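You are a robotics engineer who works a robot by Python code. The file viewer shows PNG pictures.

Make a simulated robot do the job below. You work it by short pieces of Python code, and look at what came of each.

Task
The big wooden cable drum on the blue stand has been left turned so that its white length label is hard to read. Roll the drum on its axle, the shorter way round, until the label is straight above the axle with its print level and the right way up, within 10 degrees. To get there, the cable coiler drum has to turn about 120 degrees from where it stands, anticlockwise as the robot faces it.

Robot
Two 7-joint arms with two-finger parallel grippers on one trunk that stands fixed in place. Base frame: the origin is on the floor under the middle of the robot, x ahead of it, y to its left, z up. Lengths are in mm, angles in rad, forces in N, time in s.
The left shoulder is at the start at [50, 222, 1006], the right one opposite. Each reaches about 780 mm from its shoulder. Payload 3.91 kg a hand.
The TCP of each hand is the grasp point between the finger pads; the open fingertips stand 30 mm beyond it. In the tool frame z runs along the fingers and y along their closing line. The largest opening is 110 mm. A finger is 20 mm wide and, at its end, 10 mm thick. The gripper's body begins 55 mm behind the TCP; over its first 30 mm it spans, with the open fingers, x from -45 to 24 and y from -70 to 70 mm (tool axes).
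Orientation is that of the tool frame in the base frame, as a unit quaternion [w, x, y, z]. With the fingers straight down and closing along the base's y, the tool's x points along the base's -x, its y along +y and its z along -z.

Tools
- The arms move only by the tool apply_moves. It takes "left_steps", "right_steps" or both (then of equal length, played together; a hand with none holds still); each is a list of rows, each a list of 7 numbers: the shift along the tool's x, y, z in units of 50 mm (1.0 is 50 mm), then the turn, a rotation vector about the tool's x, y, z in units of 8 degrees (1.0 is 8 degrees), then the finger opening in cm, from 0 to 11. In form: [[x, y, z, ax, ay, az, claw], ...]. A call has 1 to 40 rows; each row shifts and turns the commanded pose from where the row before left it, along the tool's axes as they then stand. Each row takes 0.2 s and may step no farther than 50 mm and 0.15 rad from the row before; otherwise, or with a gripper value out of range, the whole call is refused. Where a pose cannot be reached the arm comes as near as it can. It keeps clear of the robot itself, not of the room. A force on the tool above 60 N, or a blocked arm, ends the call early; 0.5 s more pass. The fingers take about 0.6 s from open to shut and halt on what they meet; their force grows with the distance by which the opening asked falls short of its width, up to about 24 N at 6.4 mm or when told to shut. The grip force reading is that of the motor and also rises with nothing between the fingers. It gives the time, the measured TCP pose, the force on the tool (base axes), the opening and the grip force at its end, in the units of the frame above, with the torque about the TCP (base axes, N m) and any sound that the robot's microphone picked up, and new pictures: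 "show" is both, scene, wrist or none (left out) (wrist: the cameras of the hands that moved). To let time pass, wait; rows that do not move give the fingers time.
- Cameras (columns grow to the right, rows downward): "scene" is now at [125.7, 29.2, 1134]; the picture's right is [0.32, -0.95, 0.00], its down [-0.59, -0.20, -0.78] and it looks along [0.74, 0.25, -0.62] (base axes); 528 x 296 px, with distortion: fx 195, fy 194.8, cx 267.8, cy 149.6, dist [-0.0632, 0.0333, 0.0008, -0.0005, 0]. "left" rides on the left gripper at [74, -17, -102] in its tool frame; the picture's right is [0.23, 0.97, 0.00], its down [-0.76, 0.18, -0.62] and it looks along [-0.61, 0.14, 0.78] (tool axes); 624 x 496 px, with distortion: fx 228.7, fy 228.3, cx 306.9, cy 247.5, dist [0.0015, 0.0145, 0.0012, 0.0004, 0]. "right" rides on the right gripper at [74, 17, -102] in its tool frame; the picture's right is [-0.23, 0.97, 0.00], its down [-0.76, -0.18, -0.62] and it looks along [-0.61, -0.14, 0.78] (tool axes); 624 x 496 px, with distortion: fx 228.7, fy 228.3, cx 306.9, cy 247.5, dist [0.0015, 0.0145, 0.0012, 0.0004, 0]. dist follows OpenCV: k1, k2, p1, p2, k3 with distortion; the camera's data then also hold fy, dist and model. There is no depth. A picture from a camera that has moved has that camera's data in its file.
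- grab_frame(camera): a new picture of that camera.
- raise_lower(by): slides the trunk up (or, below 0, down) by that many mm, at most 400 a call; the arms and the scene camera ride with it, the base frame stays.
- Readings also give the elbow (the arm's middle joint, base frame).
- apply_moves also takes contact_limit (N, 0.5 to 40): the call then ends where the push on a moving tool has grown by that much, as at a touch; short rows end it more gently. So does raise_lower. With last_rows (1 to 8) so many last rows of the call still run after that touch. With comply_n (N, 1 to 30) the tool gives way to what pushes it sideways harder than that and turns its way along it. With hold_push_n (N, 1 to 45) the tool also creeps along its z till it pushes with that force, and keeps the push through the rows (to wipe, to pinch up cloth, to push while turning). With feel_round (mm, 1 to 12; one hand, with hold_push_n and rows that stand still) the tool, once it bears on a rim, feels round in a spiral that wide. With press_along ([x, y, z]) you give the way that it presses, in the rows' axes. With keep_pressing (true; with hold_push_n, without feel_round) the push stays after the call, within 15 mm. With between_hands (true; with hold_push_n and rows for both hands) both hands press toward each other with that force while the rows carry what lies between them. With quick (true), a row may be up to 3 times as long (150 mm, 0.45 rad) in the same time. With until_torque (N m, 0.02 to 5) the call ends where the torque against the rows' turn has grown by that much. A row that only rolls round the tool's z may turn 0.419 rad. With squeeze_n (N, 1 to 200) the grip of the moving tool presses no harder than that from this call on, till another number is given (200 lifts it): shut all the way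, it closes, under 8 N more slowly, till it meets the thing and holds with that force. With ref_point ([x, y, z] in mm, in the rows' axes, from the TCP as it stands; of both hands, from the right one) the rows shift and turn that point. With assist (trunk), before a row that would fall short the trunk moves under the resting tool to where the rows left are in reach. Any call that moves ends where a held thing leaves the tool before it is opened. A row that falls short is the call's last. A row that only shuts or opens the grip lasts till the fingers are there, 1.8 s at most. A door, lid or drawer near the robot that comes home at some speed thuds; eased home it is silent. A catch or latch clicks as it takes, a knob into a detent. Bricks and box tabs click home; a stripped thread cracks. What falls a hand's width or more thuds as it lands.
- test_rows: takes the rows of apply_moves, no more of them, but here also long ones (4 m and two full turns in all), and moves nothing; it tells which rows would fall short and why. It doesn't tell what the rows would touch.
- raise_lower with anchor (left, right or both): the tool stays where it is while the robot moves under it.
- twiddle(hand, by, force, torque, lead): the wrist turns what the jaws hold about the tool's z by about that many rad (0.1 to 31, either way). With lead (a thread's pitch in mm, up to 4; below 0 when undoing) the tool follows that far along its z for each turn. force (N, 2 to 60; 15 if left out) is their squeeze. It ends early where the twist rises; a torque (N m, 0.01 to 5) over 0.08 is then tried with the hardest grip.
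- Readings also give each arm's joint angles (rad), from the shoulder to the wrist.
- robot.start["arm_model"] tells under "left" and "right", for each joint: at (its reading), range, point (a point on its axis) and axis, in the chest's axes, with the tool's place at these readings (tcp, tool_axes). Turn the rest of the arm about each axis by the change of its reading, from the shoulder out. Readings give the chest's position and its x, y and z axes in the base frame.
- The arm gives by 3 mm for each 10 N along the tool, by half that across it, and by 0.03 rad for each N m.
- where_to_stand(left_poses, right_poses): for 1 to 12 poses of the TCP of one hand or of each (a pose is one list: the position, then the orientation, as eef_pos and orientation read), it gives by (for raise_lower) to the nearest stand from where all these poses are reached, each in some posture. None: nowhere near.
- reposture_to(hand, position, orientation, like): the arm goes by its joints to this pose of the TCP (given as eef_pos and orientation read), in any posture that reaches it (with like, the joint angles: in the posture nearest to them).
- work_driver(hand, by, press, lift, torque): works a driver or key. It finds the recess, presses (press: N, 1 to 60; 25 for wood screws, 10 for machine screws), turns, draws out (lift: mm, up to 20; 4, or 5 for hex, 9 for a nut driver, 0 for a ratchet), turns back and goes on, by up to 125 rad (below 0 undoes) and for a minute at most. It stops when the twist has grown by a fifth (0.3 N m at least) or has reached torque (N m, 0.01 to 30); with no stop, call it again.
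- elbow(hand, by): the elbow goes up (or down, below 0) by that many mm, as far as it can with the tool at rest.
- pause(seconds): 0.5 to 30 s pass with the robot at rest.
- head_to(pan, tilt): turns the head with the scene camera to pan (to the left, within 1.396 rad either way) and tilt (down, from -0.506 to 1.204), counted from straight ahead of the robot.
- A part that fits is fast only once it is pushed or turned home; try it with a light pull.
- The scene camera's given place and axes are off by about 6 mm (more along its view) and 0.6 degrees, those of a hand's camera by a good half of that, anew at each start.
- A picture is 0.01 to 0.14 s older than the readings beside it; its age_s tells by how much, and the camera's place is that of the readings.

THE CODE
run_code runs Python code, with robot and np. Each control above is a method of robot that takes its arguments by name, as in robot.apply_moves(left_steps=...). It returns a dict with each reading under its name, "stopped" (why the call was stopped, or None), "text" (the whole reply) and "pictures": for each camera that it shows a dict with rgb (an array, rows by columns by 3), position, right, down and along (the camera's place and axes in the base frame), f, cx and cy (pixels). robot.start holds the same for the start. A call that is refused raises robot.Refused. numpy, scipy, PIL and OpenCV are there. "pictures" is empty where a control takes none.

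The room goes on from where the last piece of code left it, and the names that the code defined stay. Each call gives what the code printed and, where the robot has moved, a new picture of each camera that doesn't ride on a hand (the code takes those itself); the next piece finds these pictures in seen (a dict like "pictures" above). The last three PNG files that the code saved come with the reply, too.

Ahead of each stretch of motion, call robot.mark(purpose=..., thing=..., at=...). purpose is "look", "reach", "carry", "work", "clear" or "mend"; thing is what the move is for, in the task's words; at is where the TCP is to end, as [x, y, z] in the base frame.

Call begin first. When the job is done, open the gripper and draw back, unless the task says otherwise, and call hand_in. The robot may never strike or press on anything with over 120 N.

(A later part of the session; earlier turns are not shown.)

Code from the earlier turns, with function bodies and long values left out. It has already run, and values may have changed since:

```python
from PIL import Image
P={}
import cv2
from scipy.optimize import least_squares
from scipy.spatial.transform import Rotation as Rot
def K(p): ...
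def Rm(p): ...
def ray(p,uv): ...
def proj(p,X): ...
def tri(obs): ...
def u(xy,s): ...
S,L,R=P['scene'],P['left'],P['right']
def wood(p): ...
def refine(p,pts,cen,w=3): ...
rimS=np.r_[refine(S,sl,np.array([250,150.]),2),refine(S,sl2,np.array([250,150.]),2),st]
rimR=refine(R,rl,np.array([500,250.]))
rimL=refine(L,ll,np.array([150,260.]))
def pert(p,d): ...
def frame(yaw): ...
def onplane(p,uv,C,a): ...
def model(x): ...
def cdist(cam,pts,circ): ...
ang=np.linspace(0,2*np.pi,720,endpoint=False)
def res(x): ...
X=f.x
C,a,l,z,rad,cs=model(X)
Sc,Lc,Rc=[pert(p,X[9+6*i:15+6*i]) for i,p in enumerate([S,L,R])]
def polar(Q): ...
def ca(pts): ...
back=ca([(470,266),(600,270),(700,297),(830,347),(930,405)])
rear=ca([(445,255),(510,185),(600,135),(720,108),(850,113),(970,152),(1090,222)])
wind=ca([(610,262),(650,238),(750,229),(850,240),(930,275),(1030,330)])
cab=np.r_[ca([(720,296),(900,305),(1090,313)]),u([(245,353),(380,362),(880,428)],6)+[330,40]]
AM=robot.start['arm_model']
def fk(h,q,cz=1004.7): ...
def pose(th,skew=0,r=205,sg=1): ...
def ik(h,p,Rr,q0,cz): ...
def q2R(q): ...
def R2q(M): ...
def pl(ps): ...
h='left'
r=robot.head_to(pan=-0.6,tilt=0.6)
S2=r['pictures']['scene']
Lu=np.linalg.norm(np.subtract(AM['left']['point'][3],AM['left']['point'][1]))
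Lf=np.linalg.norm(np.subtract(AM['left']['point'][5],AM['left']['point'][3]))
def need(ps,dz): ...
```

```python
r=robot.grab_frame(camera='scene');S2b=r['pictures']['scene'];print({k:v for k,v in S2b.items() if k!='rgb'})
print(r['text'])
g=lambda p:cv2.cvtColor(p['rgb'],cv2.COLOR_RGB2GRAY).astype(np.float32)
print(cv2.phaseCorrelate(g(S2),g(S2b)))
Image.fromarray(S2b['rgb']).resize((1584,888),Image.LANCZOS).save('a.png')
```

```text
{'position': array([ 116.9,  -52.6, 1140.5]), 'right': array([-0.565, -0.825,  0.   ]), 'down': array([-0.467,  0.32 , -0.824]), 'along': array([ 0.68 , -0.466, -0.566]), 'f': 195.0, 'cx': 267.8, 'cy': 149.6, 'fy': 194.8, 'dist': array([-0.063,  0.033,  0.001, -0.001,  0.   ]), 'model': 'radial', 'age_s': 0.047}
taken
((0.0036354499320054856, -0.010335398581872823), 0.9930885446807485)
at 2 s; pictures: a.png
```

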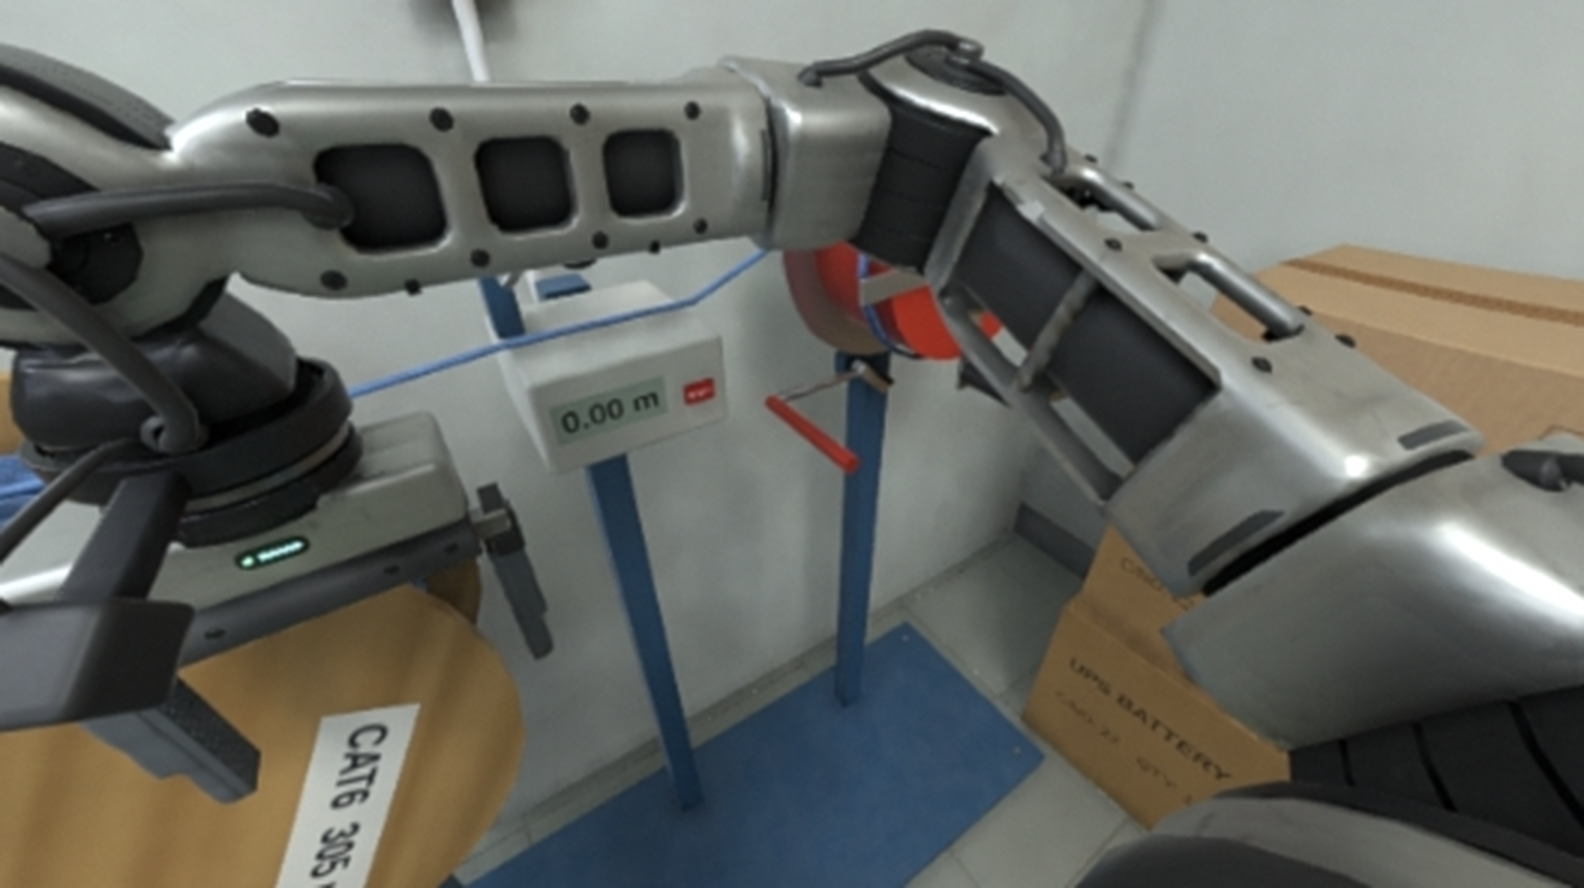

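```python
def mount(p,d):
    q=dict(p);M=Rm(p).T;M2=M@Rot.from_rotvec(d[3:]).as_matrix()
    q['position']=p['position']+M@d[:3];q['right'],q['down'],q['along']=M2.T
    return q
views={'S':(S,0),'L':(L,1),'R':(R,2),'S2':(S2b,0)}
rims={'S':rimS,'L':rimL,'R':rimR,'S2':refine(S2b,u([(497,660),(518,700),(523,745),(514,785),(492,825),(458,868)],3),np.array([100,260.]),2)}
lab=[('S','tl',u((917,554),3)),('S','bl',u((866,518),3)),('S','tr',u((798,644),3)),('S','br',u((756,617),3)),
('R','tl',u((683,461),2)),('R','bl',u((768,473),2)),('R','tr',u((774,325),2)),('R','br',u((838,324),2)),
('L','tr',u((329,331),2)),('L','br',u((368,352),2)),('S2','tl',u((420,704),3)),('S2','bl',u((322,717),3))]
ties=[(1,[('S',u((640,826),3)),('L',u((632,219),2)),('R',u((841,134),2))]),
(1,[('S',u((720,665),3)),('L',u((597,378),2))]),
(1,[('S',u((1357,871),3)),('R',u((353,425),2)),('S2',u((905,638),3))]),
(1,[('S',u((611,844),3)),('L',u((658,199),2)),('R',u((868,97),2))]),
(1,[('S2',u((1017,750),3)),('R',u((263,288),2))]),
(1,[('S2',u((1043,757),3)),('R',u((234,270),2))]),
(0,[('S',u((1535,648),3)),('R',u((160,606),2)),('S2',u((851,465),3))]),
(0,[('S',u((1365,443),3)),('S2',u((698,392),3))]),
(0,[('S',u((991,401),3)),('S2',u((272,553),3))]),
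]
def bundle(x0=None):
    E0=[tri([(views[v][0],uv) for v,uv in e])[0] for _,e in ties]
    def res(x):
        C,a,l,z,rad,cs=model(x)
        cams={k:mount(p,x[9+6*i:15+6*i]) for k,(p,i) in views.items()}
        circ=C+rad*(np.outer(np.cos(ang),z)+np.outer(np.sin(ang),l));r=[]
        for k,pts in rims.items(): r+=list(np.array(cdist(cams[k],pts,circ))/0.6)
        for v,k,uv in lab: r+=list((proj(cams[v],cs[k])[0]-uv)/0.5)
        for j,(fl,e) in enumerate(ties):
            Q=x[27+3*j:30+3*j]
            for v,uv in e: r+=list((proj(cams[v],Q)[0]-uv)/0.5)
            if fl: r.append((Q[2]-10)/8)
        for i,sc in enumerate([1,.6,.6]):
            r+=list(x[9+6*i:12+6*i]/(np.array([4,4,8])*sc))+list(x[12+6*i:15+6*i]/(0.007*sc))
        return np.array(r)
    f=least_squares(res,np.r_[X[:9],np.zeros(18),np.ravel(E0)],x_scale='jac',loss='soft_l1',f_scale=1.5)
    sd=np.sqrt(np.diag(np.linalg.inv(f.jac.T@f.jac)))
    print(f.x[:9],sd[:9],np.degrees(f.x[[3,5]]),f.x[9:27].reshape(3,6),f.x[27:].reshape(-1,3),(f.cost,len(f.fun)),f.fun.round(1),sep='\n')
    return f.x
X2=bundle()
```

```text
[431.898 208.849 776.807  -0.01  221.129  -2.093 111.196 199.769  49.545]
[2.416 1.685 3.21  0.004 1.271 0.004 0.826 1.54  0.671]
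[  -0.555 -119.933]
[[-1.161  1.695 -9.905 -0.002  0.002  0.004]
 [ 2.166  0.906  1.817 -0.009  0.003  0.003]
 [-2.367  0.115  6.899 -0.005  0.002 -0.002]]
[[ 371.368  412.042   14.225]
 [ 699.779  412.95    12.646]
 [ 692.193 -733.842   11.511]
 [ 332.083  450.284    9.995]
 [ 364.212 -730.29     8.756]
 [ 323.292 -759.981   11.336]
 [ 463.996 -347.392  808.044]
 [ 460.626 -194.111  939.334]
 [ 313.751   19.137 1015.383]]
(np.float64(29.18894736311086), 145)
[-0.7 -0.6  0.5  0.2 -0.3  0.2  0.1 -0.  -0.1 -0.8 -0.5 -0.7  1.1  0.1 -0.2 -0.8  0.3 -0.2  0.3 -0.3  0.7  0.  -0.2 -0.   0.4 -0.3  0.3 -0.3 -0.1
  0.2 -0.4  0.1  0.1  0.   3.6 -1.  -0.7 -0.4  1.5  0.2 -0.1 -0.5 -0.7  2.1 -0.5  2.3 -1.8  0.8 -0.3 -0.3 -0.1  0.1  0.1  0.5 -0.7 -0.  -0.4  0.1
 -0.3  0.8  0.  -0.3 -0.3 -0.7 -0.4  0.9  0.9  0.2  0.6 -1.4 -1.   1.6  1.1 -0.9 -0.4  0.  -0.1  0.8  0.6  0.4 -0.1  0.3  0.3  0.5  0.5  0.1  0.4
  0.   0.3  0.1 -0.1  0.4 -0.5  0.5 -0.5  0.2 -0.6 -0.1 -0.3  0.8 -0.5 -0.6 -0.  -0.3 -0.  -0.2 -0.  -0.2  0.3  0.2  0.1  0.2  0.2 -0.7  0.6 -0.1
  0.6  1.2 -0.1 -0.   0.1 -0.1 -0.2  0.  -0.   0.   0.  -0.3  0.4 -1.2 -0.2  0.3  0.6  0.9  0.4  0.4 -2.2  0.8  0.8 -1.   0.   1.4 -1.3  0.4 -0.6]
at 2 s; pictures: none, as the robot has not moved
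```

```python
robot.mark(purpose="look",thing="cable drum",at=[317.4,360.9,910.9])
r=robot.head_to(pan=0.5,tilt=0.35)
S3=robot.grab_frame(camera='scene')['pictures']['scene']
robot.mark(purpose="reach",thing="cable drum",at=[317.4,360.9,910.9])
r=robot.raise_lower(by=-205,anchor='left');print(r['text']);last=r
for c in ['scene','left','right']:
    p=robot.grab_frame(camera=c)['pictures'][c]; P[c+'1']=p
    im=Image.fromarray(p['rgb']); s=3 if c=='scene' else 2
    im.resize((im.width*s,im.height*s),Image.LANCZOS).save(f'{c}1.png')
```

```text
time_s: 6.8
left_eef_pos: [316.6, 360.5, 911.7]
left_orientation: [0.0, 0.0, 1.0, 0.0]
left_contact_force: [-0.1, -0.7, -0.7]
left_torque: [0.02, 0.03, -0.01]
left_finger_gap: 110.1
left_finger_force: 0.1
left_joint angles: [0.035, 2.267, 0.452, 1.655, 2.354, -1.887, 0.37]
left_elbow: [62.1, 444.0, 999.7]
right_eef_pos: [339.2, 21.5, 720.8]
right_orientation: [0.0, 0.0, 1.0, 0.0]
right_contact_force: [0.2, -0.6, -0.8]
right_torque: [0.05, 0.01, 0.0]
right_finger_gap: 109.8
right_finger_force: 0.1
right_joint angles: [1.895, 0.213, -1.538, 1.801, -1.237, 1.595, -1.543]
right_elbow: [326.9, -267.5, 896.4]
trunk travel left (down, up): [-43.0, 440.0]
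chest position: [0.3, -0.2, 801.8]
chest axes: [[1.0, 0.0, 0.0], [0.0, 1.0, 0.0], [0.0, 0.0, 1.0]]
head pan, tilt: [0.499, 0.349]
at 7 s; pictures: scene, scene1.png, left1.png, right1.png
```

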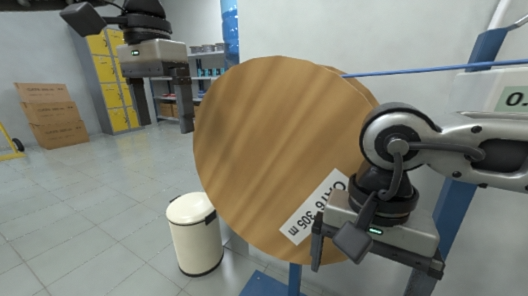

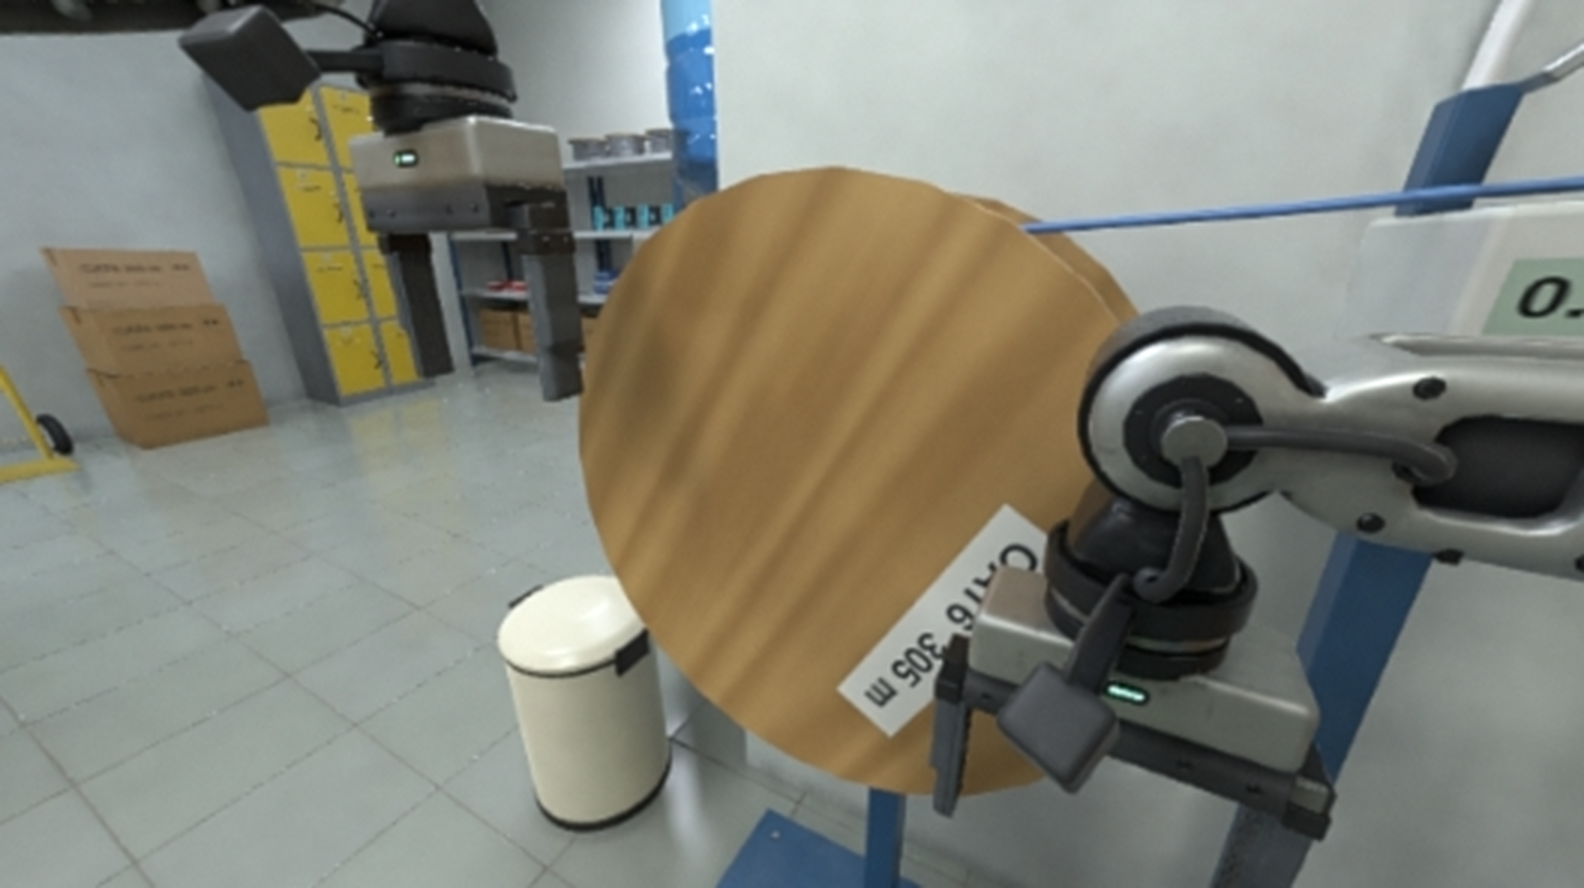

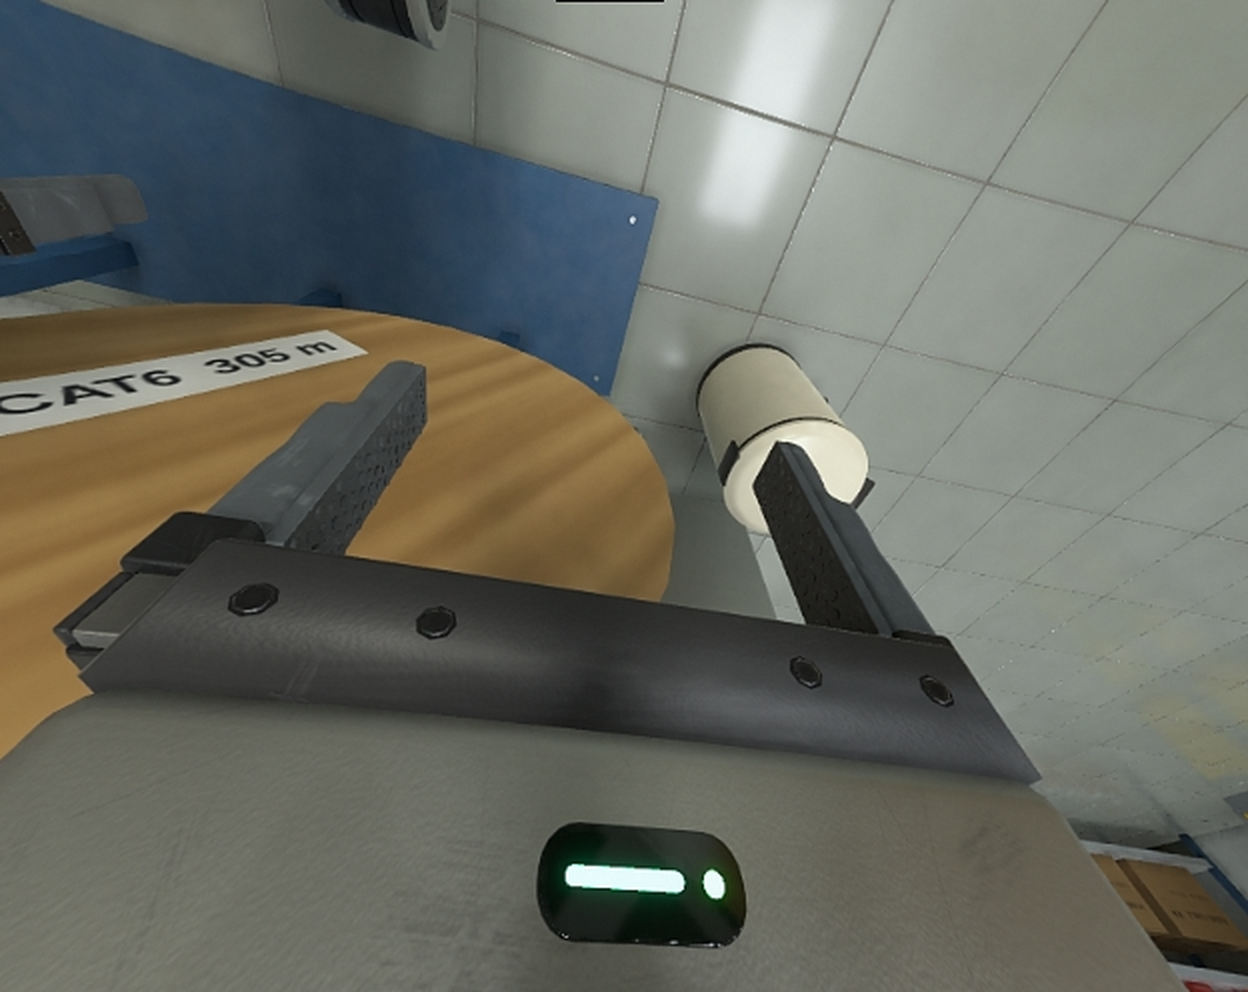

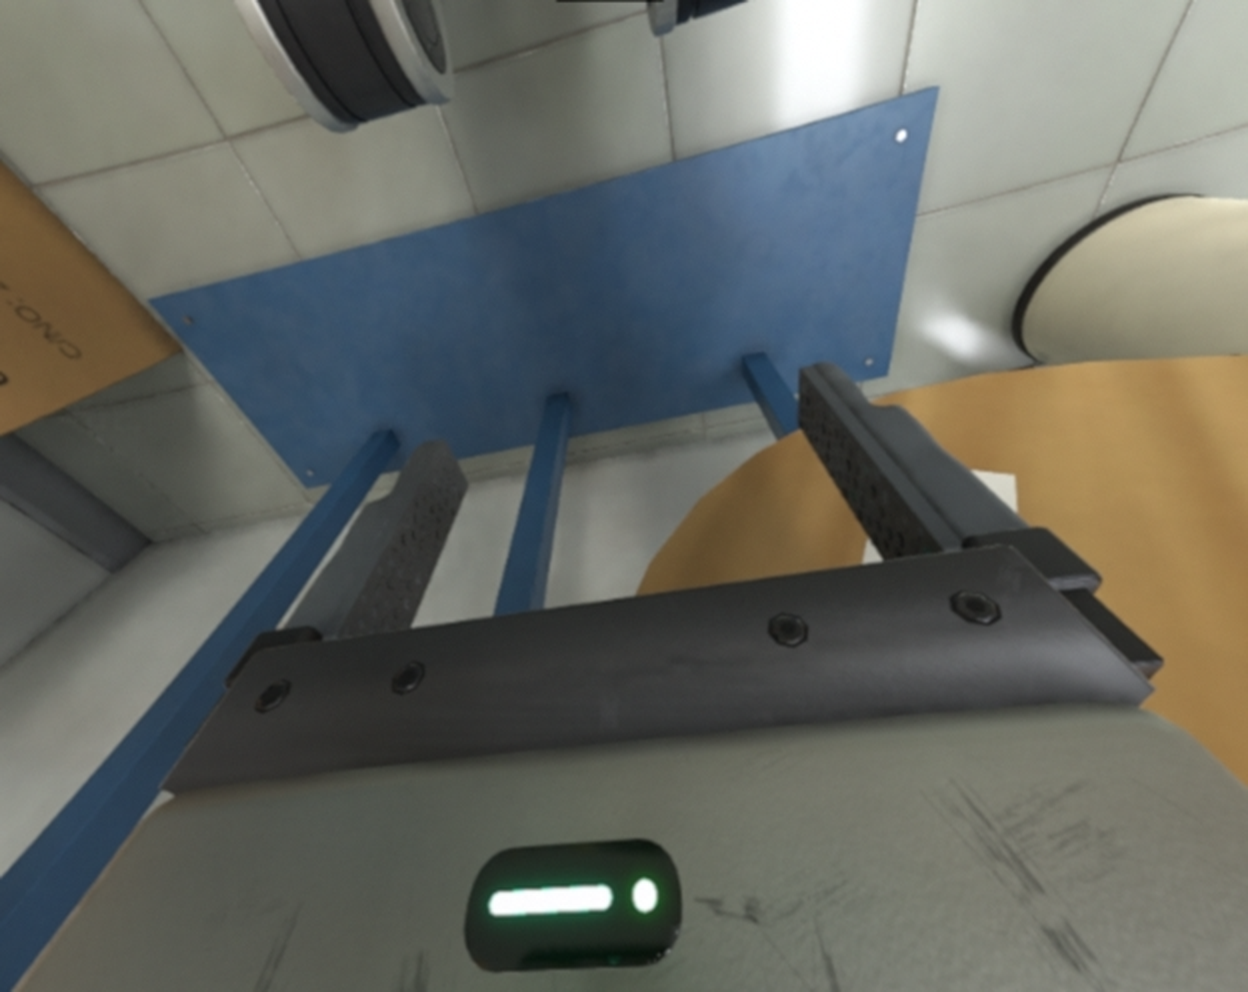

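```python
S1,R1=P['scene1'],P['right1']
views['S1']=(S1,0);views['R1']=(R1,2)
rims['S1']=np.r_[refine(S1,u([(930,186),(880,174),(830,167),(770,173),(720,191),(670,222),(630,262),(605,305)],3),np.array([280,150.]),2),
 refine(S1,u([(580,420),(583,475),(597,535),(625,595),(665,655),(715,705),(775,750),(840,779),(900,793)],3),np.array([280,150.]),2),
 refine(S1,u([(975,794),(1005,789),(1030,783)],3),np.array([280,150.]),2)]
rims['R1']=np.r_[refine(R1,u([(645,575),(670,537),(700,499),(740,468),(785,439)],2),np.array([500,300.])),refine(R1,u([(900,391),(960,379),(1030,368),(1100,362),(1170,358),(1230,355)],2),np.array([500,300.]))]
lab+=[('S1','bl',u((1006,503),3)),('S1','br',u((837,688),3)),('S1','tr',u((891,737),3)),('R1','br',u((1016,475),2))]
ties[0][1].append(('R1',u((901,135),2)));ties[1][1].extend([('R1',u((869,362),2)),('S1',u((775,834),3))]);ties[2][1].append(('R1',u((310,473),2)))
ties[3][1].append(('R1',u((938,86),2)));ties[4][1].append(('R1',u((189,320),2)));ties[5][1].append(('R1',u((149,299),2)))
X3=bundle()
C,a,l,z,rad,cs=model(X3)
def overlay(p,i,pts,name,s=3):
    cam=mount(p,X3[9+6*i:15+6*i]);im=np.array(Image.fromarray(p['rgb']).resize((p['rgb'].shape[1]*s,p['rgb'].shape[0]*s),Image.LANCZOS))
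    pts=np.array(pts);c=(pts-cam['position'])@Rm(cam).T;pts=pts[(c[:,2]>0)&(np.hypot(c[:,0],c[:,1])<2*c[:,2])]
    for q in (proj(cam,pts)+.5)*s-.5: cv2.circle(im,(int(round(q[0])),int(round(q[1]))),2,(255,0,0),-1)
    Image.fromarray(im).save(name)
def circle(r,t=0): return C+t*a+r*(np.outer(np.cos(ang[::6]),z)+np.outer(np.sin(ang[::6]),l))
overlay(S1,0,np.r_[circle(rad),list(cs.values())],'a.png')
overlay(S3,0,np.r_[circle(rad),list(cs.values())],'b.png')
Sc=mount(S,X3[9:15])
for t in [8,10,12,14]: print(t,polar(onplane(Sc,back,C+t*a,a))[:,1])
for t in [170,180,190]: print('rear',t,polar(onplane(Sc,rear,C+t*a,a))[:,1],polar(onplane(Sc,wind,C+t*a,a))[:,1])
S1c=mount(S1,X3[9:15])
for t in [60,80,100,120]: print('cable',t,onplane(Sc,cab,C+t*a,a)[:,1:].round().tolist(),onplane(S1c,u([(1030,229),(1200,213),(1420,195)],3),C+t*a,a)[:,1:].round().tolist())
```

```text
[428.671 208.417 777.91   -0.004 219.406  -2.099 110.652 199.441  49.544]
[1.199 1.353 1.595 0.003 0.583 0.003 0.598 0.795 0.562]
[  -0.234 -120.244]
[[ 1.07   2.804 -8.753 -0.003 -0.004  0.005]
 [ 0.172  0.079  1.281 -0.006  0.008  0.004]
 [-3.674 -0.726 10.002 -0.001  0.008 -0.005]]
[[ 365.735  413.027   22.413]
 [ 692.255  415.941   18.314]
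 [ 692.161 -726.259   10.206]
 [ 326.384  450.797   18.113]
 [ 365.63  -722.769    9.186]
 [ 324.304 -750.168   15.958]
 [ 467.688 -349.043  802.035]
 [ 464.456 -195.41   934.924]
 [ 312.359   18.459 1014.528]]
(np.float64(51.126040938266314), 198)
[-0.9 -0.8  0.4  0.2 -0.1  0.4  0.4  0.3  0.2 -0.4 -0.1 -0.4  1.4 -0.3 -0.5 -1.   0.2 -0.1  0.6  0.   1.1  0.3 -0.3  0.   0.6  0.   0.5 -0.1 -0.1
  0.1 -0.6  0.   0.1  0.4  3.8 -0.8 -0.4 -0.1  1.8  0.5  0.1 -0.4 -0.7  1.9 -0.9  1.5 -3.1  1.3  0.1  0.1  0.1  0.3  0.1  0.4 -1.   0.1 -0.4 -0.3
 -0.3  0.1  0.5 -0.1 -0.3  0.1  0.1  0.2  0.7 -0.   0.4  1.4 -0.4 -0.8  0.  -1.2 -1.5  0.1 -1.4  0.   0.3 -0.2  1.3  0.8 -0.9  0.2  0.9 -0.7  0.1
 -0.5 -0.2 -0.3  0.4 -0.  -0.5 -0.1  0.6 -0.   2.   0.3  2.2 -0.2 -1.6 -1.3  1.5  0.8 -0.3 -0.4  0.5 -0.2  0.3  1.3  0.9  0.3  0.1 -0.9 -0.6  0.4
  0.5  0.5  0.5 -0.1  1.3 -0.3 -0.8  0.5  1.6  0.2  0.1  0.8  0.2  0.   0.1  0.6  0.5  1.  -0.1 -0.6 -0.1 -0.1  0.7  0.1 -0.  -0.2  0.  -1.  -0.
 -0.1  0.6  0.6 -1.4 -1.   0.6  1.  -0.3  0.6 -0.4  0.1  0.1  0.2 -0.1  0.3  0.7 -0.9  0.1  0.7  0.2  0.7 -0.7  0.8 -0.1  1.2  1.2  0.4  0.  -0.1
  0.1  0.2 -0.   0.1 -0.  -0.   0.3  0.7 -1.1 -0.4 -0.5  0.7  0.1  0.   0.3 -1.5  2.   0.9 -1.5 -0.3  2.1 -0.3  1.8 -1.1]
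8 [220.564 221.793 220.787 221.173 220.876]
10 [219.892 220.889 219.753 220.047 219.725]
12 [219.231 219.989 218.722 218.921 218.574]
14 [218.579 219.095 217.693 217.796 217.424]
rear 170 [215.23  217.403 219.017 221.075 223.568 223.913 224.377] [173.107 176.915 176.174 177.725 175.752 178.382]
rear 180 [217.412 217.843 217.945 218.712 220.366 220.268 220.656] [171.816 174.868 172.754 173.481 171.087 173.73 ]
rear 190 [219.885 218.527 217.049 216.449 217.204 216.631 216.936] [170.794 173.035 169.453 169.282 166.43  169.082]
cable 60 [[188.0, 973.0], [130.0, 978.0], [75.0, 983.0], [-44.0, 992.0], [-80.0, 995.0], [-201.0, 994.0]] [[97.0, 966.0], [15.0, 974.0], [-64.0, 979.0]]
cable 80 [[197.0, 965.0], [136.0, 969.0], [77.0, 975.0], [-47.0, 984.0], [-86.0, 987.0], [-213.0, 986.0]] [[100.0, 966.0], [14.0, 974.0], [-70.0, 980.0]]
cable 100 [[205.0, 956.0], [142.0, 961.0], [80.0, 966.0], [-51.0, 976.0], [-91.0, 980.0], [-226.0, 978.0]] [[103.0, 966.0], [12.0, 975.0], [-75.0, 981.0]]
cable 120 [[214.0, 947.0], [147.0, 952.0], [83.0, 958.0], [-55.0, 969.0], [-97.0, 972.0], [-238.0, 970.0]] [[106.0, 966.0], [11.0, 976.0], [-81.0, 981.0]]
at 7 s; pictures: a.png, b.png
```

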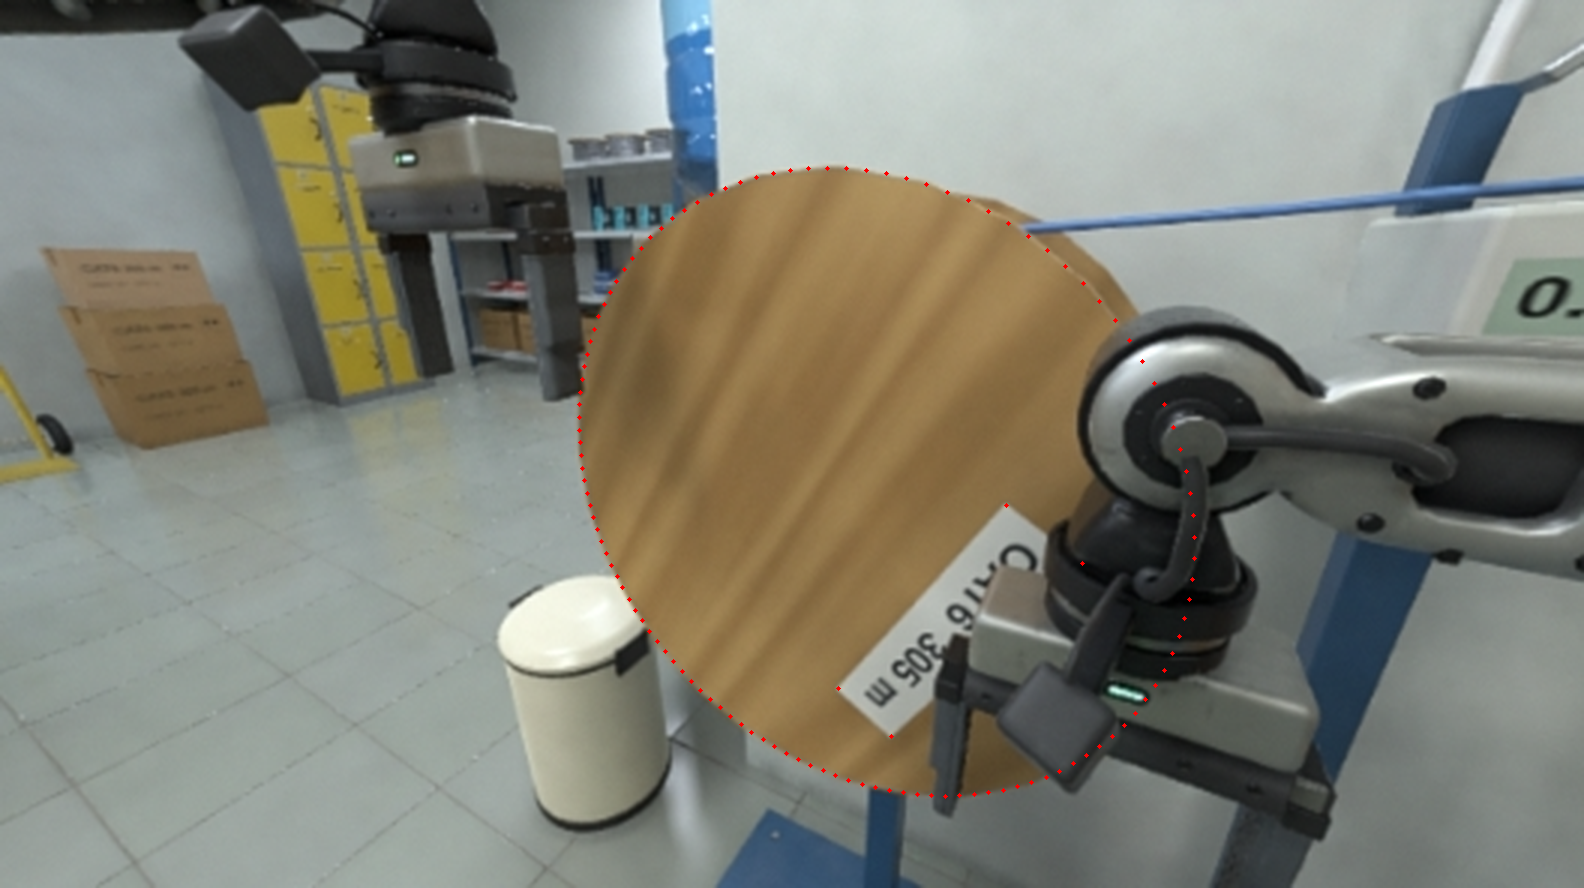

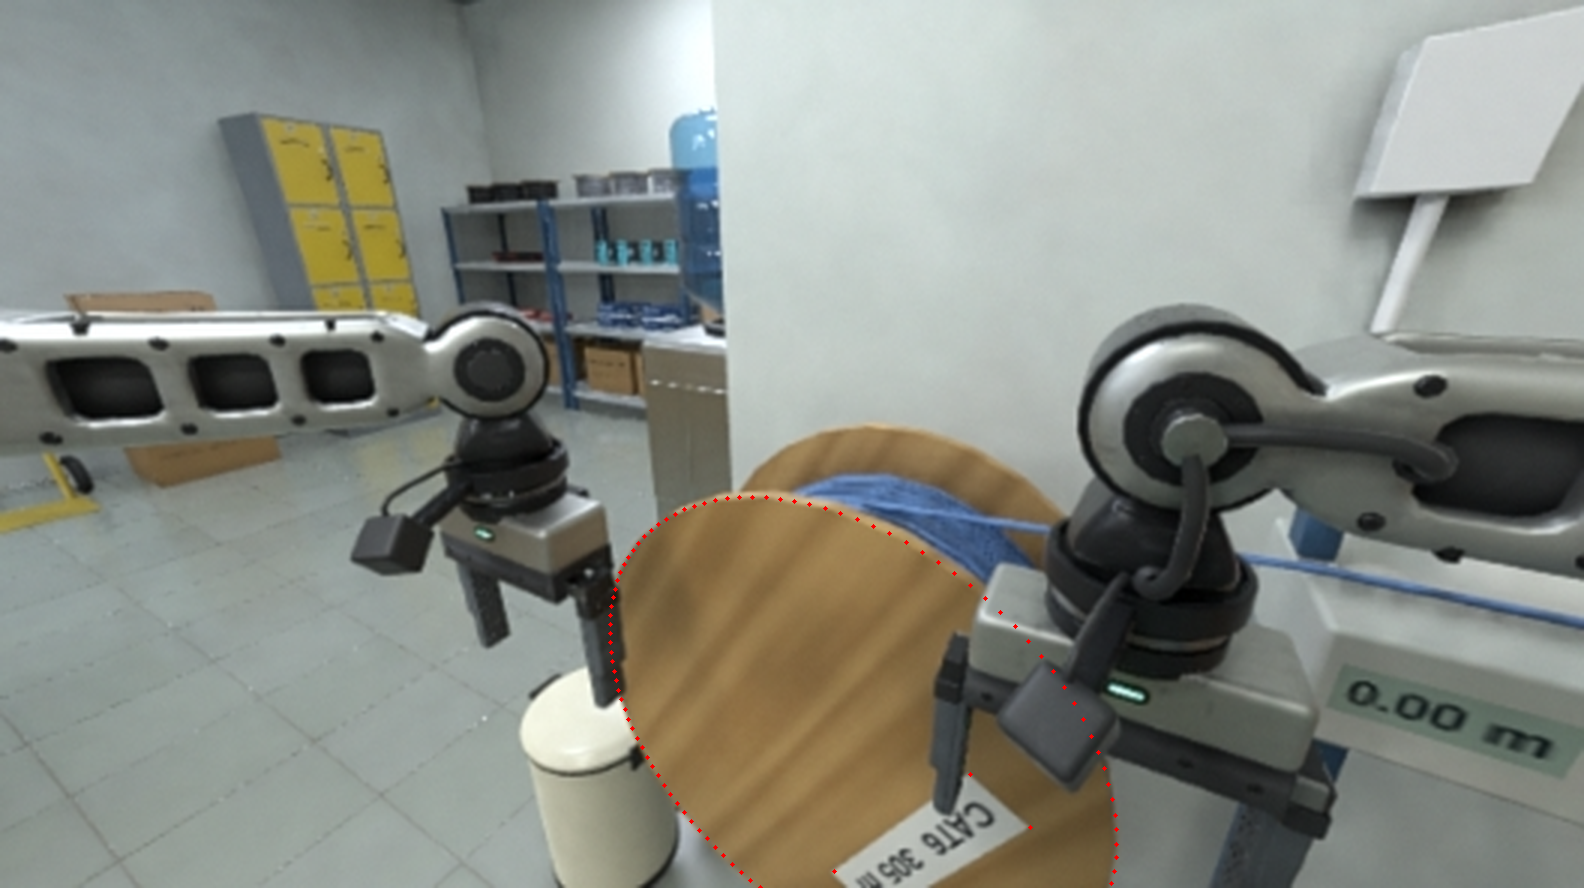

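```python
from scipy.spatial.transform import Slerp
Cm=C+5.7*a
def cur(r,h='left'): return np.array(r[h+'_eef_pos'],float),q2R(r[h+'_orientation'])
def rows(p0,poses,claws):
    out=[];p,M=p0
    if np.isscalar(claws): claws=[claws]*len(poses)
    for (p2,M2),c in zip(poses,claws):
        out.append([float(v) for v in np.r_[M.T@(p2-p)/50,np.degrees(Rot.from_matrix(M.T@M2).as_rotvec())/8,c]]);p,M=p2,M2
    return out
def lerp(A,B,n):
    s=Slerp([0,1],Rot.from_matrix([A[1],B[1]]))
    return [(A[0]+(B[0]-A[0])*t,s(t).as_matrix()) for t in np.arange(1,n+1)/n]
def off(ps,back,tilt,dx=0):
    p,M=ps;ax=np.cross(M[:,2],a);ax/=np.linalg.norm(ax)
    return p-back*M[:,2]+dx*a,Rot.from_rotvec(ax*np.radians(tilt)).as_matrix()@M
p0=cur(last);cz=801.8
for sg in[-1,1]:
  for th0 in [-10,10]:
    G=pose(th0,38,212,sg);pre=off(G,55,18,-15)
    ps=lerp(p0,pre,14)+lerp(pre,G,4)+[pose(th0+d,38,212,sg) for d in np.arange(1,21)*6]
    r=robot.test_rows(left_steps=rows(p0,ps,7));print(sg,th0,r['text']);print([k for k in r])
qa=np.array(last['left_joint angles'])
for name,q in [('A',np.array([-.5,2.3,.8,1.05,2.4,-1.85,2.2])),('B',np.array([2.5,.7,-2.2,1.05,2.4,-1.85,2.2]))]:
    for th in range(-20,141,10):
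        q,e=ik('left',*pose(th,38,212,-1),q,cz);print(name,th,q.round(2),round(e,1),fk('left',q,cz)[2][3].round())
```

```text
-1 -10 left hand would fall short: row 27, 28, 29, 30, 31, 32, 33, 34, 35, 36, 37, 38 (row 27: joint 1, 5 at its end (1 is at the shoulder); short by 25.0 mm and 0.122 rad; another posture of the arm reaches the last pose; with assist the robot looks for a place from which the rows are in reach)
['stopped', 'text', 'left hand would fall short', 'pictures']
-1 10 left hand would fall short: row 23, 24, 25, 26, 27, 28, 29, 30, 31, 32, 33, 34, 35, 36, 37, 38 (row 23: joint 1, 5 at its end (1 is at the shoulder); short by 11.0 mm and 0.052 rad; another posture of the arm reaches the last pose; with assist the robot looks for a place from which the rows are in reach)
['stopped', 'text', 'left hand would fall short', 'pictures']
1 -10 left hand would fall short: row 27, 28, 29, 30, 31, 32, 33, 34, 35, 36, 37, 38 (row 27: joint 1, 5 at its end (1 is at the shoulder); short by 24.0 mm and 0.122 rad; another posture of the arm reaches the last pose; with assist the robot looks for a place from which the rows are in reach)
['stopped', 'text', 'left hand would fall short', 'pictures']
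1 10 left hand would fall short: row 23, 24, 25, 26, 27, 28, 29, 30, 31, 32, 33, 34, 35, 36, 37, 38 (row 23: joint 1, 5 at its end (1 is at the shoulder); short by 11.0 mm and 0.052 rad; another posture of the arm reaches the last pose; with assist the robot looks for a place from which the rows are in reach)
['stopped', 'text', 'left hand would fall short', 'pictures']
A -20 [-0.81  2.52  1.57  1.28  2.31 -1.81  2.48] 29.4 [234. 380. 975.]
A -10 [-0.83  2.52  1.57  1.11  2.39 -1.87  2.38] 4.0 [236. 380. 973.]
A 0 [-0.72  2.42  1.31  1.08  2.63 -1.8   2.22] 0.0 [209. 403. 977.]
A 10 [-0.76  2.3   1.32  1.08  2.71 -1.77  2.16] 0.0 [199. 430. 953.]
A 20 [-0.81  2.19  1.32  1.08  2.81 -1.75  2.09] 0.0 [189. 453. 927.]
A 30 [-1.03  2.08  1.57  1.07  2.81 -1.76  2.08] 0.0 [188. 472. 885.]
A 40 [-1.1   2.    1.62  1.07  2.81 -1.76  2.03] 25.4 [176. 484. 867.]
A 50 [-1.1   1.91  1.57  1.1   2.81 -1.73  1.99] 60.7 [156. 495. 855.]
A 60 [-1.1   1.81  1.5   1.18  2.81 -1.66  1.95] 96.4 [130. 506. 841.]
A 70 [-1.1   1.68  1.43  1.3   2.81 -1.55  1.93] 131.8 [ 99. 515. 823.]
A 80 [ 0.73  0.71  0.29  0.98  2.57 -1.91  2.19] 0.0 [212. 420. 649.]
A 90 [ 0.66  0.56  0.46  0.95  2.54 -1.94  2.2 ] 0.0 [216. 388. 618.]
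A 100 [ 0.61  0.44  0.58  0.92  2.54 -1.95  2.2 ] 0.0 [216. 357. 595.]
A 110 [ 0.57  0.32  0.65  0.89  2.57 -1.96  2.18] 0.0 [214. 326. 576.]
A 120 [ 0.54  0.2   0.69  0.87  2.62 -1.96  2.15] 0.0 [211. 294. 561.]
A 130 [ 0.51  0.09  0.72  0.84  2.68 -1.96  2.12] 0.0 [208. 261. 552.]
A 140 [ 0.5  -0.03  0.74  0.81  2.74 -1.96  2.09] 0.0 [205. 226. 547.]
B -20 [ 2.36  0.47 -1.65  1.07  2.35 -1.92  2.4 ] 0.0 [245. 339. 995.]
B -10 [ 2.3   0.6  -1.55  1.08  2.37 -1.9   2.38] 0.0 [241. 374. 973.]
B 0 [ 2.22  0.73 -1.44  1.08  2.41 -1.89  2.36] 0.0 [235. 405. 947.]
B 10 [ 2.11  0.84 -1.31  1.08  2.44 -1.87  2.33] 0.0 [230. 430. 916.]
B 20 [ 1.96  0.94 -1.14  1.08  2.48 -1.86  2.29] 0.0 [224. 450. 881.]
B 30 [ 1.74  1.   -0.9   1.07  2.51 -1.86  2.27] 0.0 [220. 463. 843.]
B 40 [ 1.47  1.02 -0.6   1.06  2.52 -1.86  2.25] 0.0 [217. 468. 802.]
B 50 [ 1.21  0.98 -0.3   1.04  2.53 -1.88  2.24] 0.0 [217. 465. 759.]
B 60 [ 1.    0.9  -0.04  1.03  2.53 -1.89  2.23] 0.0 [216. 455. 719.]
B 70 [ 0.85  0.8   0.17  1.    2.53 -1.9   2.22] 0.0 [216. 438. 681.]
B 80 [ 0.74  0.69  0.33  0.98  2.53 -1.92  2.21] 0.0 [216. 415. 647.]
B 90 [ 0.66  0.56  0.46  0.95  2.54 -1.94  2.2 ] 0.0 [216. 388. 618.]
B 100 [ 0.61  0.44  0.58  0.92  2.54 -1.95  2.2 ] 0.0 [216. 357. 595.]
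B 110 [ 0.57  0.32  0.65  0.89  2.57 -1.96  2.18] 0.0 [214. 326. 576.]
B 120 [ 0.54  0.2   0.69  0.87  2.62 -1.96  2.15] 0.0 [211. 294. 561.]
B 130 [ 0.51  0.09  0.72  0.84  2.68 -1.96  2.12] 0.0 [208. 261. 552.]
B 140 [ 0.5  -0.03  0.74  0.81  2.74 -1.96  2.09] 0.0 [205. 226. 547.]
at 7 s; pictures: scene
```

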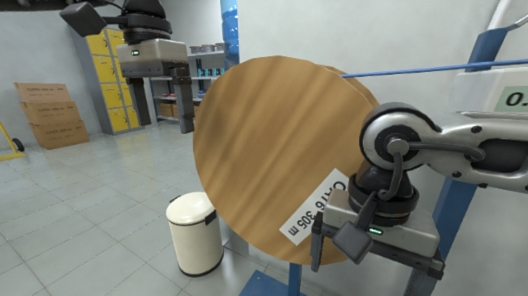

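```python
def ori(phi,roll,tilt,sg):
    # phi: lean in the flange plane; roll: share of the quarter turn; tilt: fingers pointing ahead
    M=np.diag([-1.,1,-1])@Rot.from_rotvec([0,0,sg*roll*np.pi/2]).as_matrix()
    return Rot.from_rotvec([-np.radians(phi),0,0]).as_matrix()@Rot.from_rotvec([0,-np.radians(tilt),0]).as_matrix()@M
print(ori(50,1,0,-1),pose(10,40,212,-1)[1])
th0,sk,rr=10,41,211
for sg in [-1]:
 G=pose(th0,sk,rr,sg);pre=off(G,55,15,-10)
 arc=[pose(th0+d,sk,rr,sg) for d in np.arange(1,11)*12]
 for via in [(320,350,930),(340,340,950),(300,370,900),(350,400,900),(280,340,930)]:
  for phi in [55,70,90]:
   for tilt in [0,20]:
    V=(np.array(via,float),ori(phi,.6,tilt,sg))
    ps=lerp(p0,V,14)+lerp(V,pre,10)+lerp(pre,G,4)+arc
    r=robot.test_rows(left_steps=rows(p0,ps,7));t=r['text'];print(via,phi,tilt,t[:45],'..',t[t.find('('):][:100])
```

```text
[[-0.    -1.     0.   ]
 [-0.643  0.    -0.766]
 [ 0.766 -0.    -0.643]] [[-0.003 -1.    -0.003]
 [-0.643  0.004 -0.766]
 [ 0.766 -0.    -0.643]]
(320, 350, 930) 55 0 left hand would fall short: row 31, 32, 33, 3 .. (row 31: joint 1, 5 at its end (1 is at the shoulder); short by 43.0 mm and 0.209 rad; another postu
(320, 350, 930) 55 20 left hand would fall short: row 31, 32, 33, 3 .. (row 31: joint 1, 5 at its end (1 is at the shoulder); short by 43.0 mm and 0.209 rad; another postu
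(320, 350, 930) 70 0 left hand would fall short: row 31, 32, 33, 3 .. (row 31: joint 1, 5 at its end (1 is at the shoulder); short by 43.0 mm and 0.209 rad; another postu
(320, 350, 930) 70 20 every row is in reach .. h
(320, 350, 930) 90 0 left hand would fall short: row 11, 12, 13, 1 .. (row 11: joint 1, 5 at its end (1 is at the shoulder); short by 2.0 mm and 0.07 rad; another posture
(320, 350, 930) 90 20 left hand would fall short: row 31, 32, 33, 3 .. (row 31: joint 1, 5 at its end (1 is at the shoulder); short by 43.0 mm and 0.209 rad; another postu
(340, 340, 950) 55 0 left hand would fall short: row 31, 32, 33, 3 .. (row 31: joint 1, 5 at its end (1 is at the shoulder); short by 43.0 mm and 0.209 rad; another postu
(340, 340, 950) 55 20 left hand would fall short: row 31, 32, 33, 3 .. (row 31: joint 1, 5 at its end (1 is at the shoulder); short by 43.0 mm and 0.209 rad; another postu
(340, 340, 950) 70 0 left hand would fall short: row 31, 32, 33, 3 .. (row 31: joint 1, 5 at its end (1 is at the shoulder); short by 43.0 mm and 0.209 rad; another postu
(340, 340, 950) 70 20 left hand would fall short: row 31, 32, 33, 3 .. (row 31: joint 1, 5 at its end (1 is at the shoulder); short by 43.0 mm and 0.209 rad; another postu
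(340, 340, 950) 90 0 left hand would fall short: row 11, 12, 13, 1 .. (row 11: joint 1, 5 at its end (1 is at the shoulder); short by 2.0 mm and 0.07 rad; another posture
(340, 340, 950) 90 20 left hand would fall short: row 31, 32, 33, 3 .. (row 31: joint 1, 5 at its end (1 is at the shoulder); short by 43.0 mm and 0.209 rad; another postu
(300, 370, 900) 55 0 left hand would fall short: row 31, 32, 33, 3 .. (row 31: joint 1, 5 at its end (1 is at the shoulder); short by 43.0 mm and 0.209 rad; another postu
(300, 370, 900) 55 20 every row is in reach .. h
(300, 370, 900) 70 0 left hand would fall short: row 31, 32, 33, 3 .. (row 31: joint 1, 5 at its end (1 is at the shoulder); short by 43.0 mm and 0.209 rad; another postu
(300, 370, 900) 70 20 every row is in reach .. h
(300, 370, 900) 90 0 left hand would fall short: row 11, 12, 13, 1 .. (row 11: joint 1, 5 at its end (1 is at the shoulder); short by 2.0 mm and 0.087 rad; another postur
(300, 370, 900) 90 20 left hand would fall short: row 31, 32, 33, 3 .. (row 31: joint 1, 5 at its end (1 is at the shoulder); short by 43.0 mm and 0.209 rad; another postu
(350, 400, 900) 55 0 left hand would fall short: row 31, 32, 33, 3 .. (row 31: joint 1, 5 at its end (1 is at the shoulder); short by 43.0 mm and 0.209 rad; another postu
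(350, 400, 900) 55 20 left hand would fall short: row 31, 32, 33, 3 .. (row 31: joint 1, 5 at its end (1 is at the shoulder); short by 43.0 mm and 0.209 rad; another postu
(350, 400, 900) 70 0 left hand would fall short: row 31, 32, 33, 3 .. (row 31: joint 1, 5 at its end (1 is at the shoulder); short by 43.0 mm and 0.209 rad; another postu
(350, 400, 900) 70 20 every row is in reach .. h
(350, 400, 900) 90 0 left hand would fall short: row 8, 9, 12, 13, .. (row 8: joint 5, 6 at its end (1 is at the shoulder); short by 4.0 mm and 0.07 rad; another posture 
(350, 400, 900) 90 20 left hand would fall short: row 31, 32, 33, 3 .. (row 31: joint 1, 5 at its end (1 is at the shoulder); short by 43.0 mm and 0.209 rad; another postu
(280, 340, 930) 55 0 left hand would fall short: row 31, 32, 33, 3 .. (row 31: joint 1, 5 at its end (1 is at the shoulder); short by 43.0 mm and 0.209 rad; another postu
(280, 340, 930) 55 20 every row is in reach .. h
(280, 340, 930) 70 0 left hand would fall short: row 31, 32, 33, 3 .. (row 31: joint 1, 5 at its end (1 is at the shoulder); short by 43.0 mm and 0.209 rad; another postu
(280, 340, 930) 70 20 every row is in reach .. h
(280, 340, 930) 90 0 left hand would fall short: row 11, 12, 13, 1 .. (row 11: joint 1, 5 at its end (1 is at the shoulder); short by 5.0 mm and 0.14 rad; another posture
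(280, 340, 930) 90 20 left hand would fall short: row 31, 32, 33, 3 .. (row 31: joint 1, 5 at its end (1 is at the shoulder); short by 43.0 mm and 0.209 rad; another postu
at 7 s; pictures: scene
```

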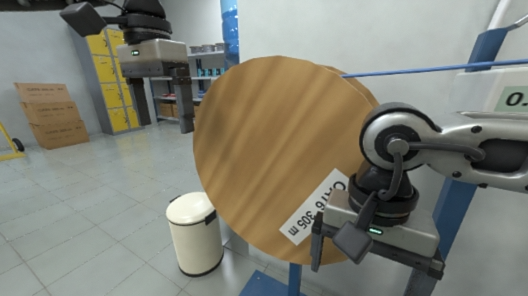

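```python
from scipy.interpolate import PchipInterpolator
def box(x,y,z_,n=6): return np.array(np.meshgrid(np.linspace(*x,n),np.linspace(*y,n*2),np.linspace(*z_,n))).reshape(3,-1).T
def gpts(g):
    return {'fing':np.r_[box((-10,10),(g/2,g/2+12),(-55,30)),box((-10,10),(-g/2-12,-g/2),(-55,30))],
            'body':np.r_[box((-45,24),(-70,70),(-85,-55)),box((-50,45),(-70,70),(-120,-85)),box((-50,50),(-50,50),(-240,-120))],'cam':box((50,110),(-45,10),(-140,-85))}
def clear(ps,g):
    out={}
    for k,pts in gpts(g).items():
        pp=polar(ps[0]+pts@ps[1].T)
        d1=np.hypot(np.clip(np.abs(pp[:,0]-5.7)-5.7,0,None),np.clip(pp[:,1]-220,0,None))
        d2=np.hypot(np.clip(np.abs(pp[:,0]-95)-90,0,None),np.clip(pp[:,1]-174,0,None))
        out[k]=round(min(d1.min(),d2.min()))
    return out
sg=-1;G=pose(th0,sk,rr,sg)
def approach(via,phiv,tiltv,pre_p,phip,tiltp,n=22,sv=.52):
    key=np.array([np.r_[p0[0],0,0,0],np.r_[via,phiv,.55,tiltv],np.r_[pre_p,phip,1,tiltp]])
    f=PchipInterpolator([0,sv,1],key);s=np.arange(1,n+1)/n;s=s-0.55*np.sin(2*np.pi*s)/(2*np.pi)
    return [(k[:3],ori(k[3],k[4],k[5],sg)) for k in f(s)]
pre_p=G[0]-58*G[1][:,2]-10*a;print(G[0],pre_p)
for via in [(320,345,935),(325,335,950),(335,325,965)]:
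  for phiv in [52,60]:
    for tiltv in [22,30,38]:
        ap=approach(via,phiv,tiltv,pre_p,54,15)
        ps=ap+lerp(ap[-1],G,4)+arc;rw=np.array(rows(p0,ap,7))
        t=robot.test_rows(left_steps=rows(p0,ps,7))['text']
        print(via,phiv,tiltv,t[:40],'maxrot',np.radians(8*np.linalg.norm(rw[:,3:6],axis=1).max()).round(3),'clr',min(min(clear(q,70).values()) for q in ap))
print([clear(q,70) for q in lerp(ap[-1],G,5)],clear(G,12))
```

```text
[434.521 245.033 985.704] [ 424.705  290.148 1022.205]
(320, 345, 935) 52 22 left hand would fall short: row 29, 30,  maxrot 0.173 clr 1
(320, 345, 935) 52 30 left hand would fall short: row 29, 30,  maxrot 0.184 clr 3
(320, 345, 935) 52 38 left hand would fall short: row 29, 30,  maxrot 0.195 clr 5
(320, 345, 935) 60 22 every row is in reach maxrot 0.187 clr 1
(320, 345, 935) 60 30 every row is in reach maxrot 0.198 clr 3
(320, 345, 935) 60 38 every row is in reach maxrot 0.209 clr 5
(325, 335, 950) 52 22 left hand would fall short: row 29, 30,  maxrot 0.173 clr 4
(325, 335, 950) 52 30 left hand would fall short: row 29, 30,  maxrot 0.184 clr 7
(325, 335, 950) 52 38 left hand would fall short: row 29, 30,  maxrot 0.195 clr 9
(325, 335, 950) 60 22 left hand would fall short: row 29, 30,  maxrot 0.187 clr 5
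(325, 335, 950) 60 30 left hand would fall short: row 29, 30,  maxrot 0.198 clr 7
(325, 335, 950) 60 38 left hand would fall short: row 29, 30,  maxrot 0.209 clr 10
(335, 325, 965) 52 22 left hand would fall short: row 29, 30,  maxrot 0.173 clr 9
(335, 325, 965) 52 30 left hand would fall short: row 29, 30,  maxrot 0.184 clr 11
(335, 325, 965) 52 38 left hand would fall short: row 29, 30,  maxrot 0.195 clr 14
(335, 325, 965) 60 22 left hand would fall short: row 29, 30,  maxrot 0.187 clr 10
(335, 325, 965) 60 30 left hand would fall short: row 29, 30,  maxrot 0.198 clr 12
(335, 325, 965) 60 38 left hand would fall short: row 29, 30,  maxrot 0.209 clr 15
[{'fing': 27, 'body': 55, 'cam': 126}, {'fing': 26, 'body': 44, 'cam': 116}, {'fing': 26, 'body': 34, 'cam': 107}, {'fing': 18, 'body': 24, 'cam': 98}, {'fing': 8, 'body': 14, 'cam': 88}] {'fing': 0, 'body': 14, 'cam': 88}
at 7 s; pictures: scene
```

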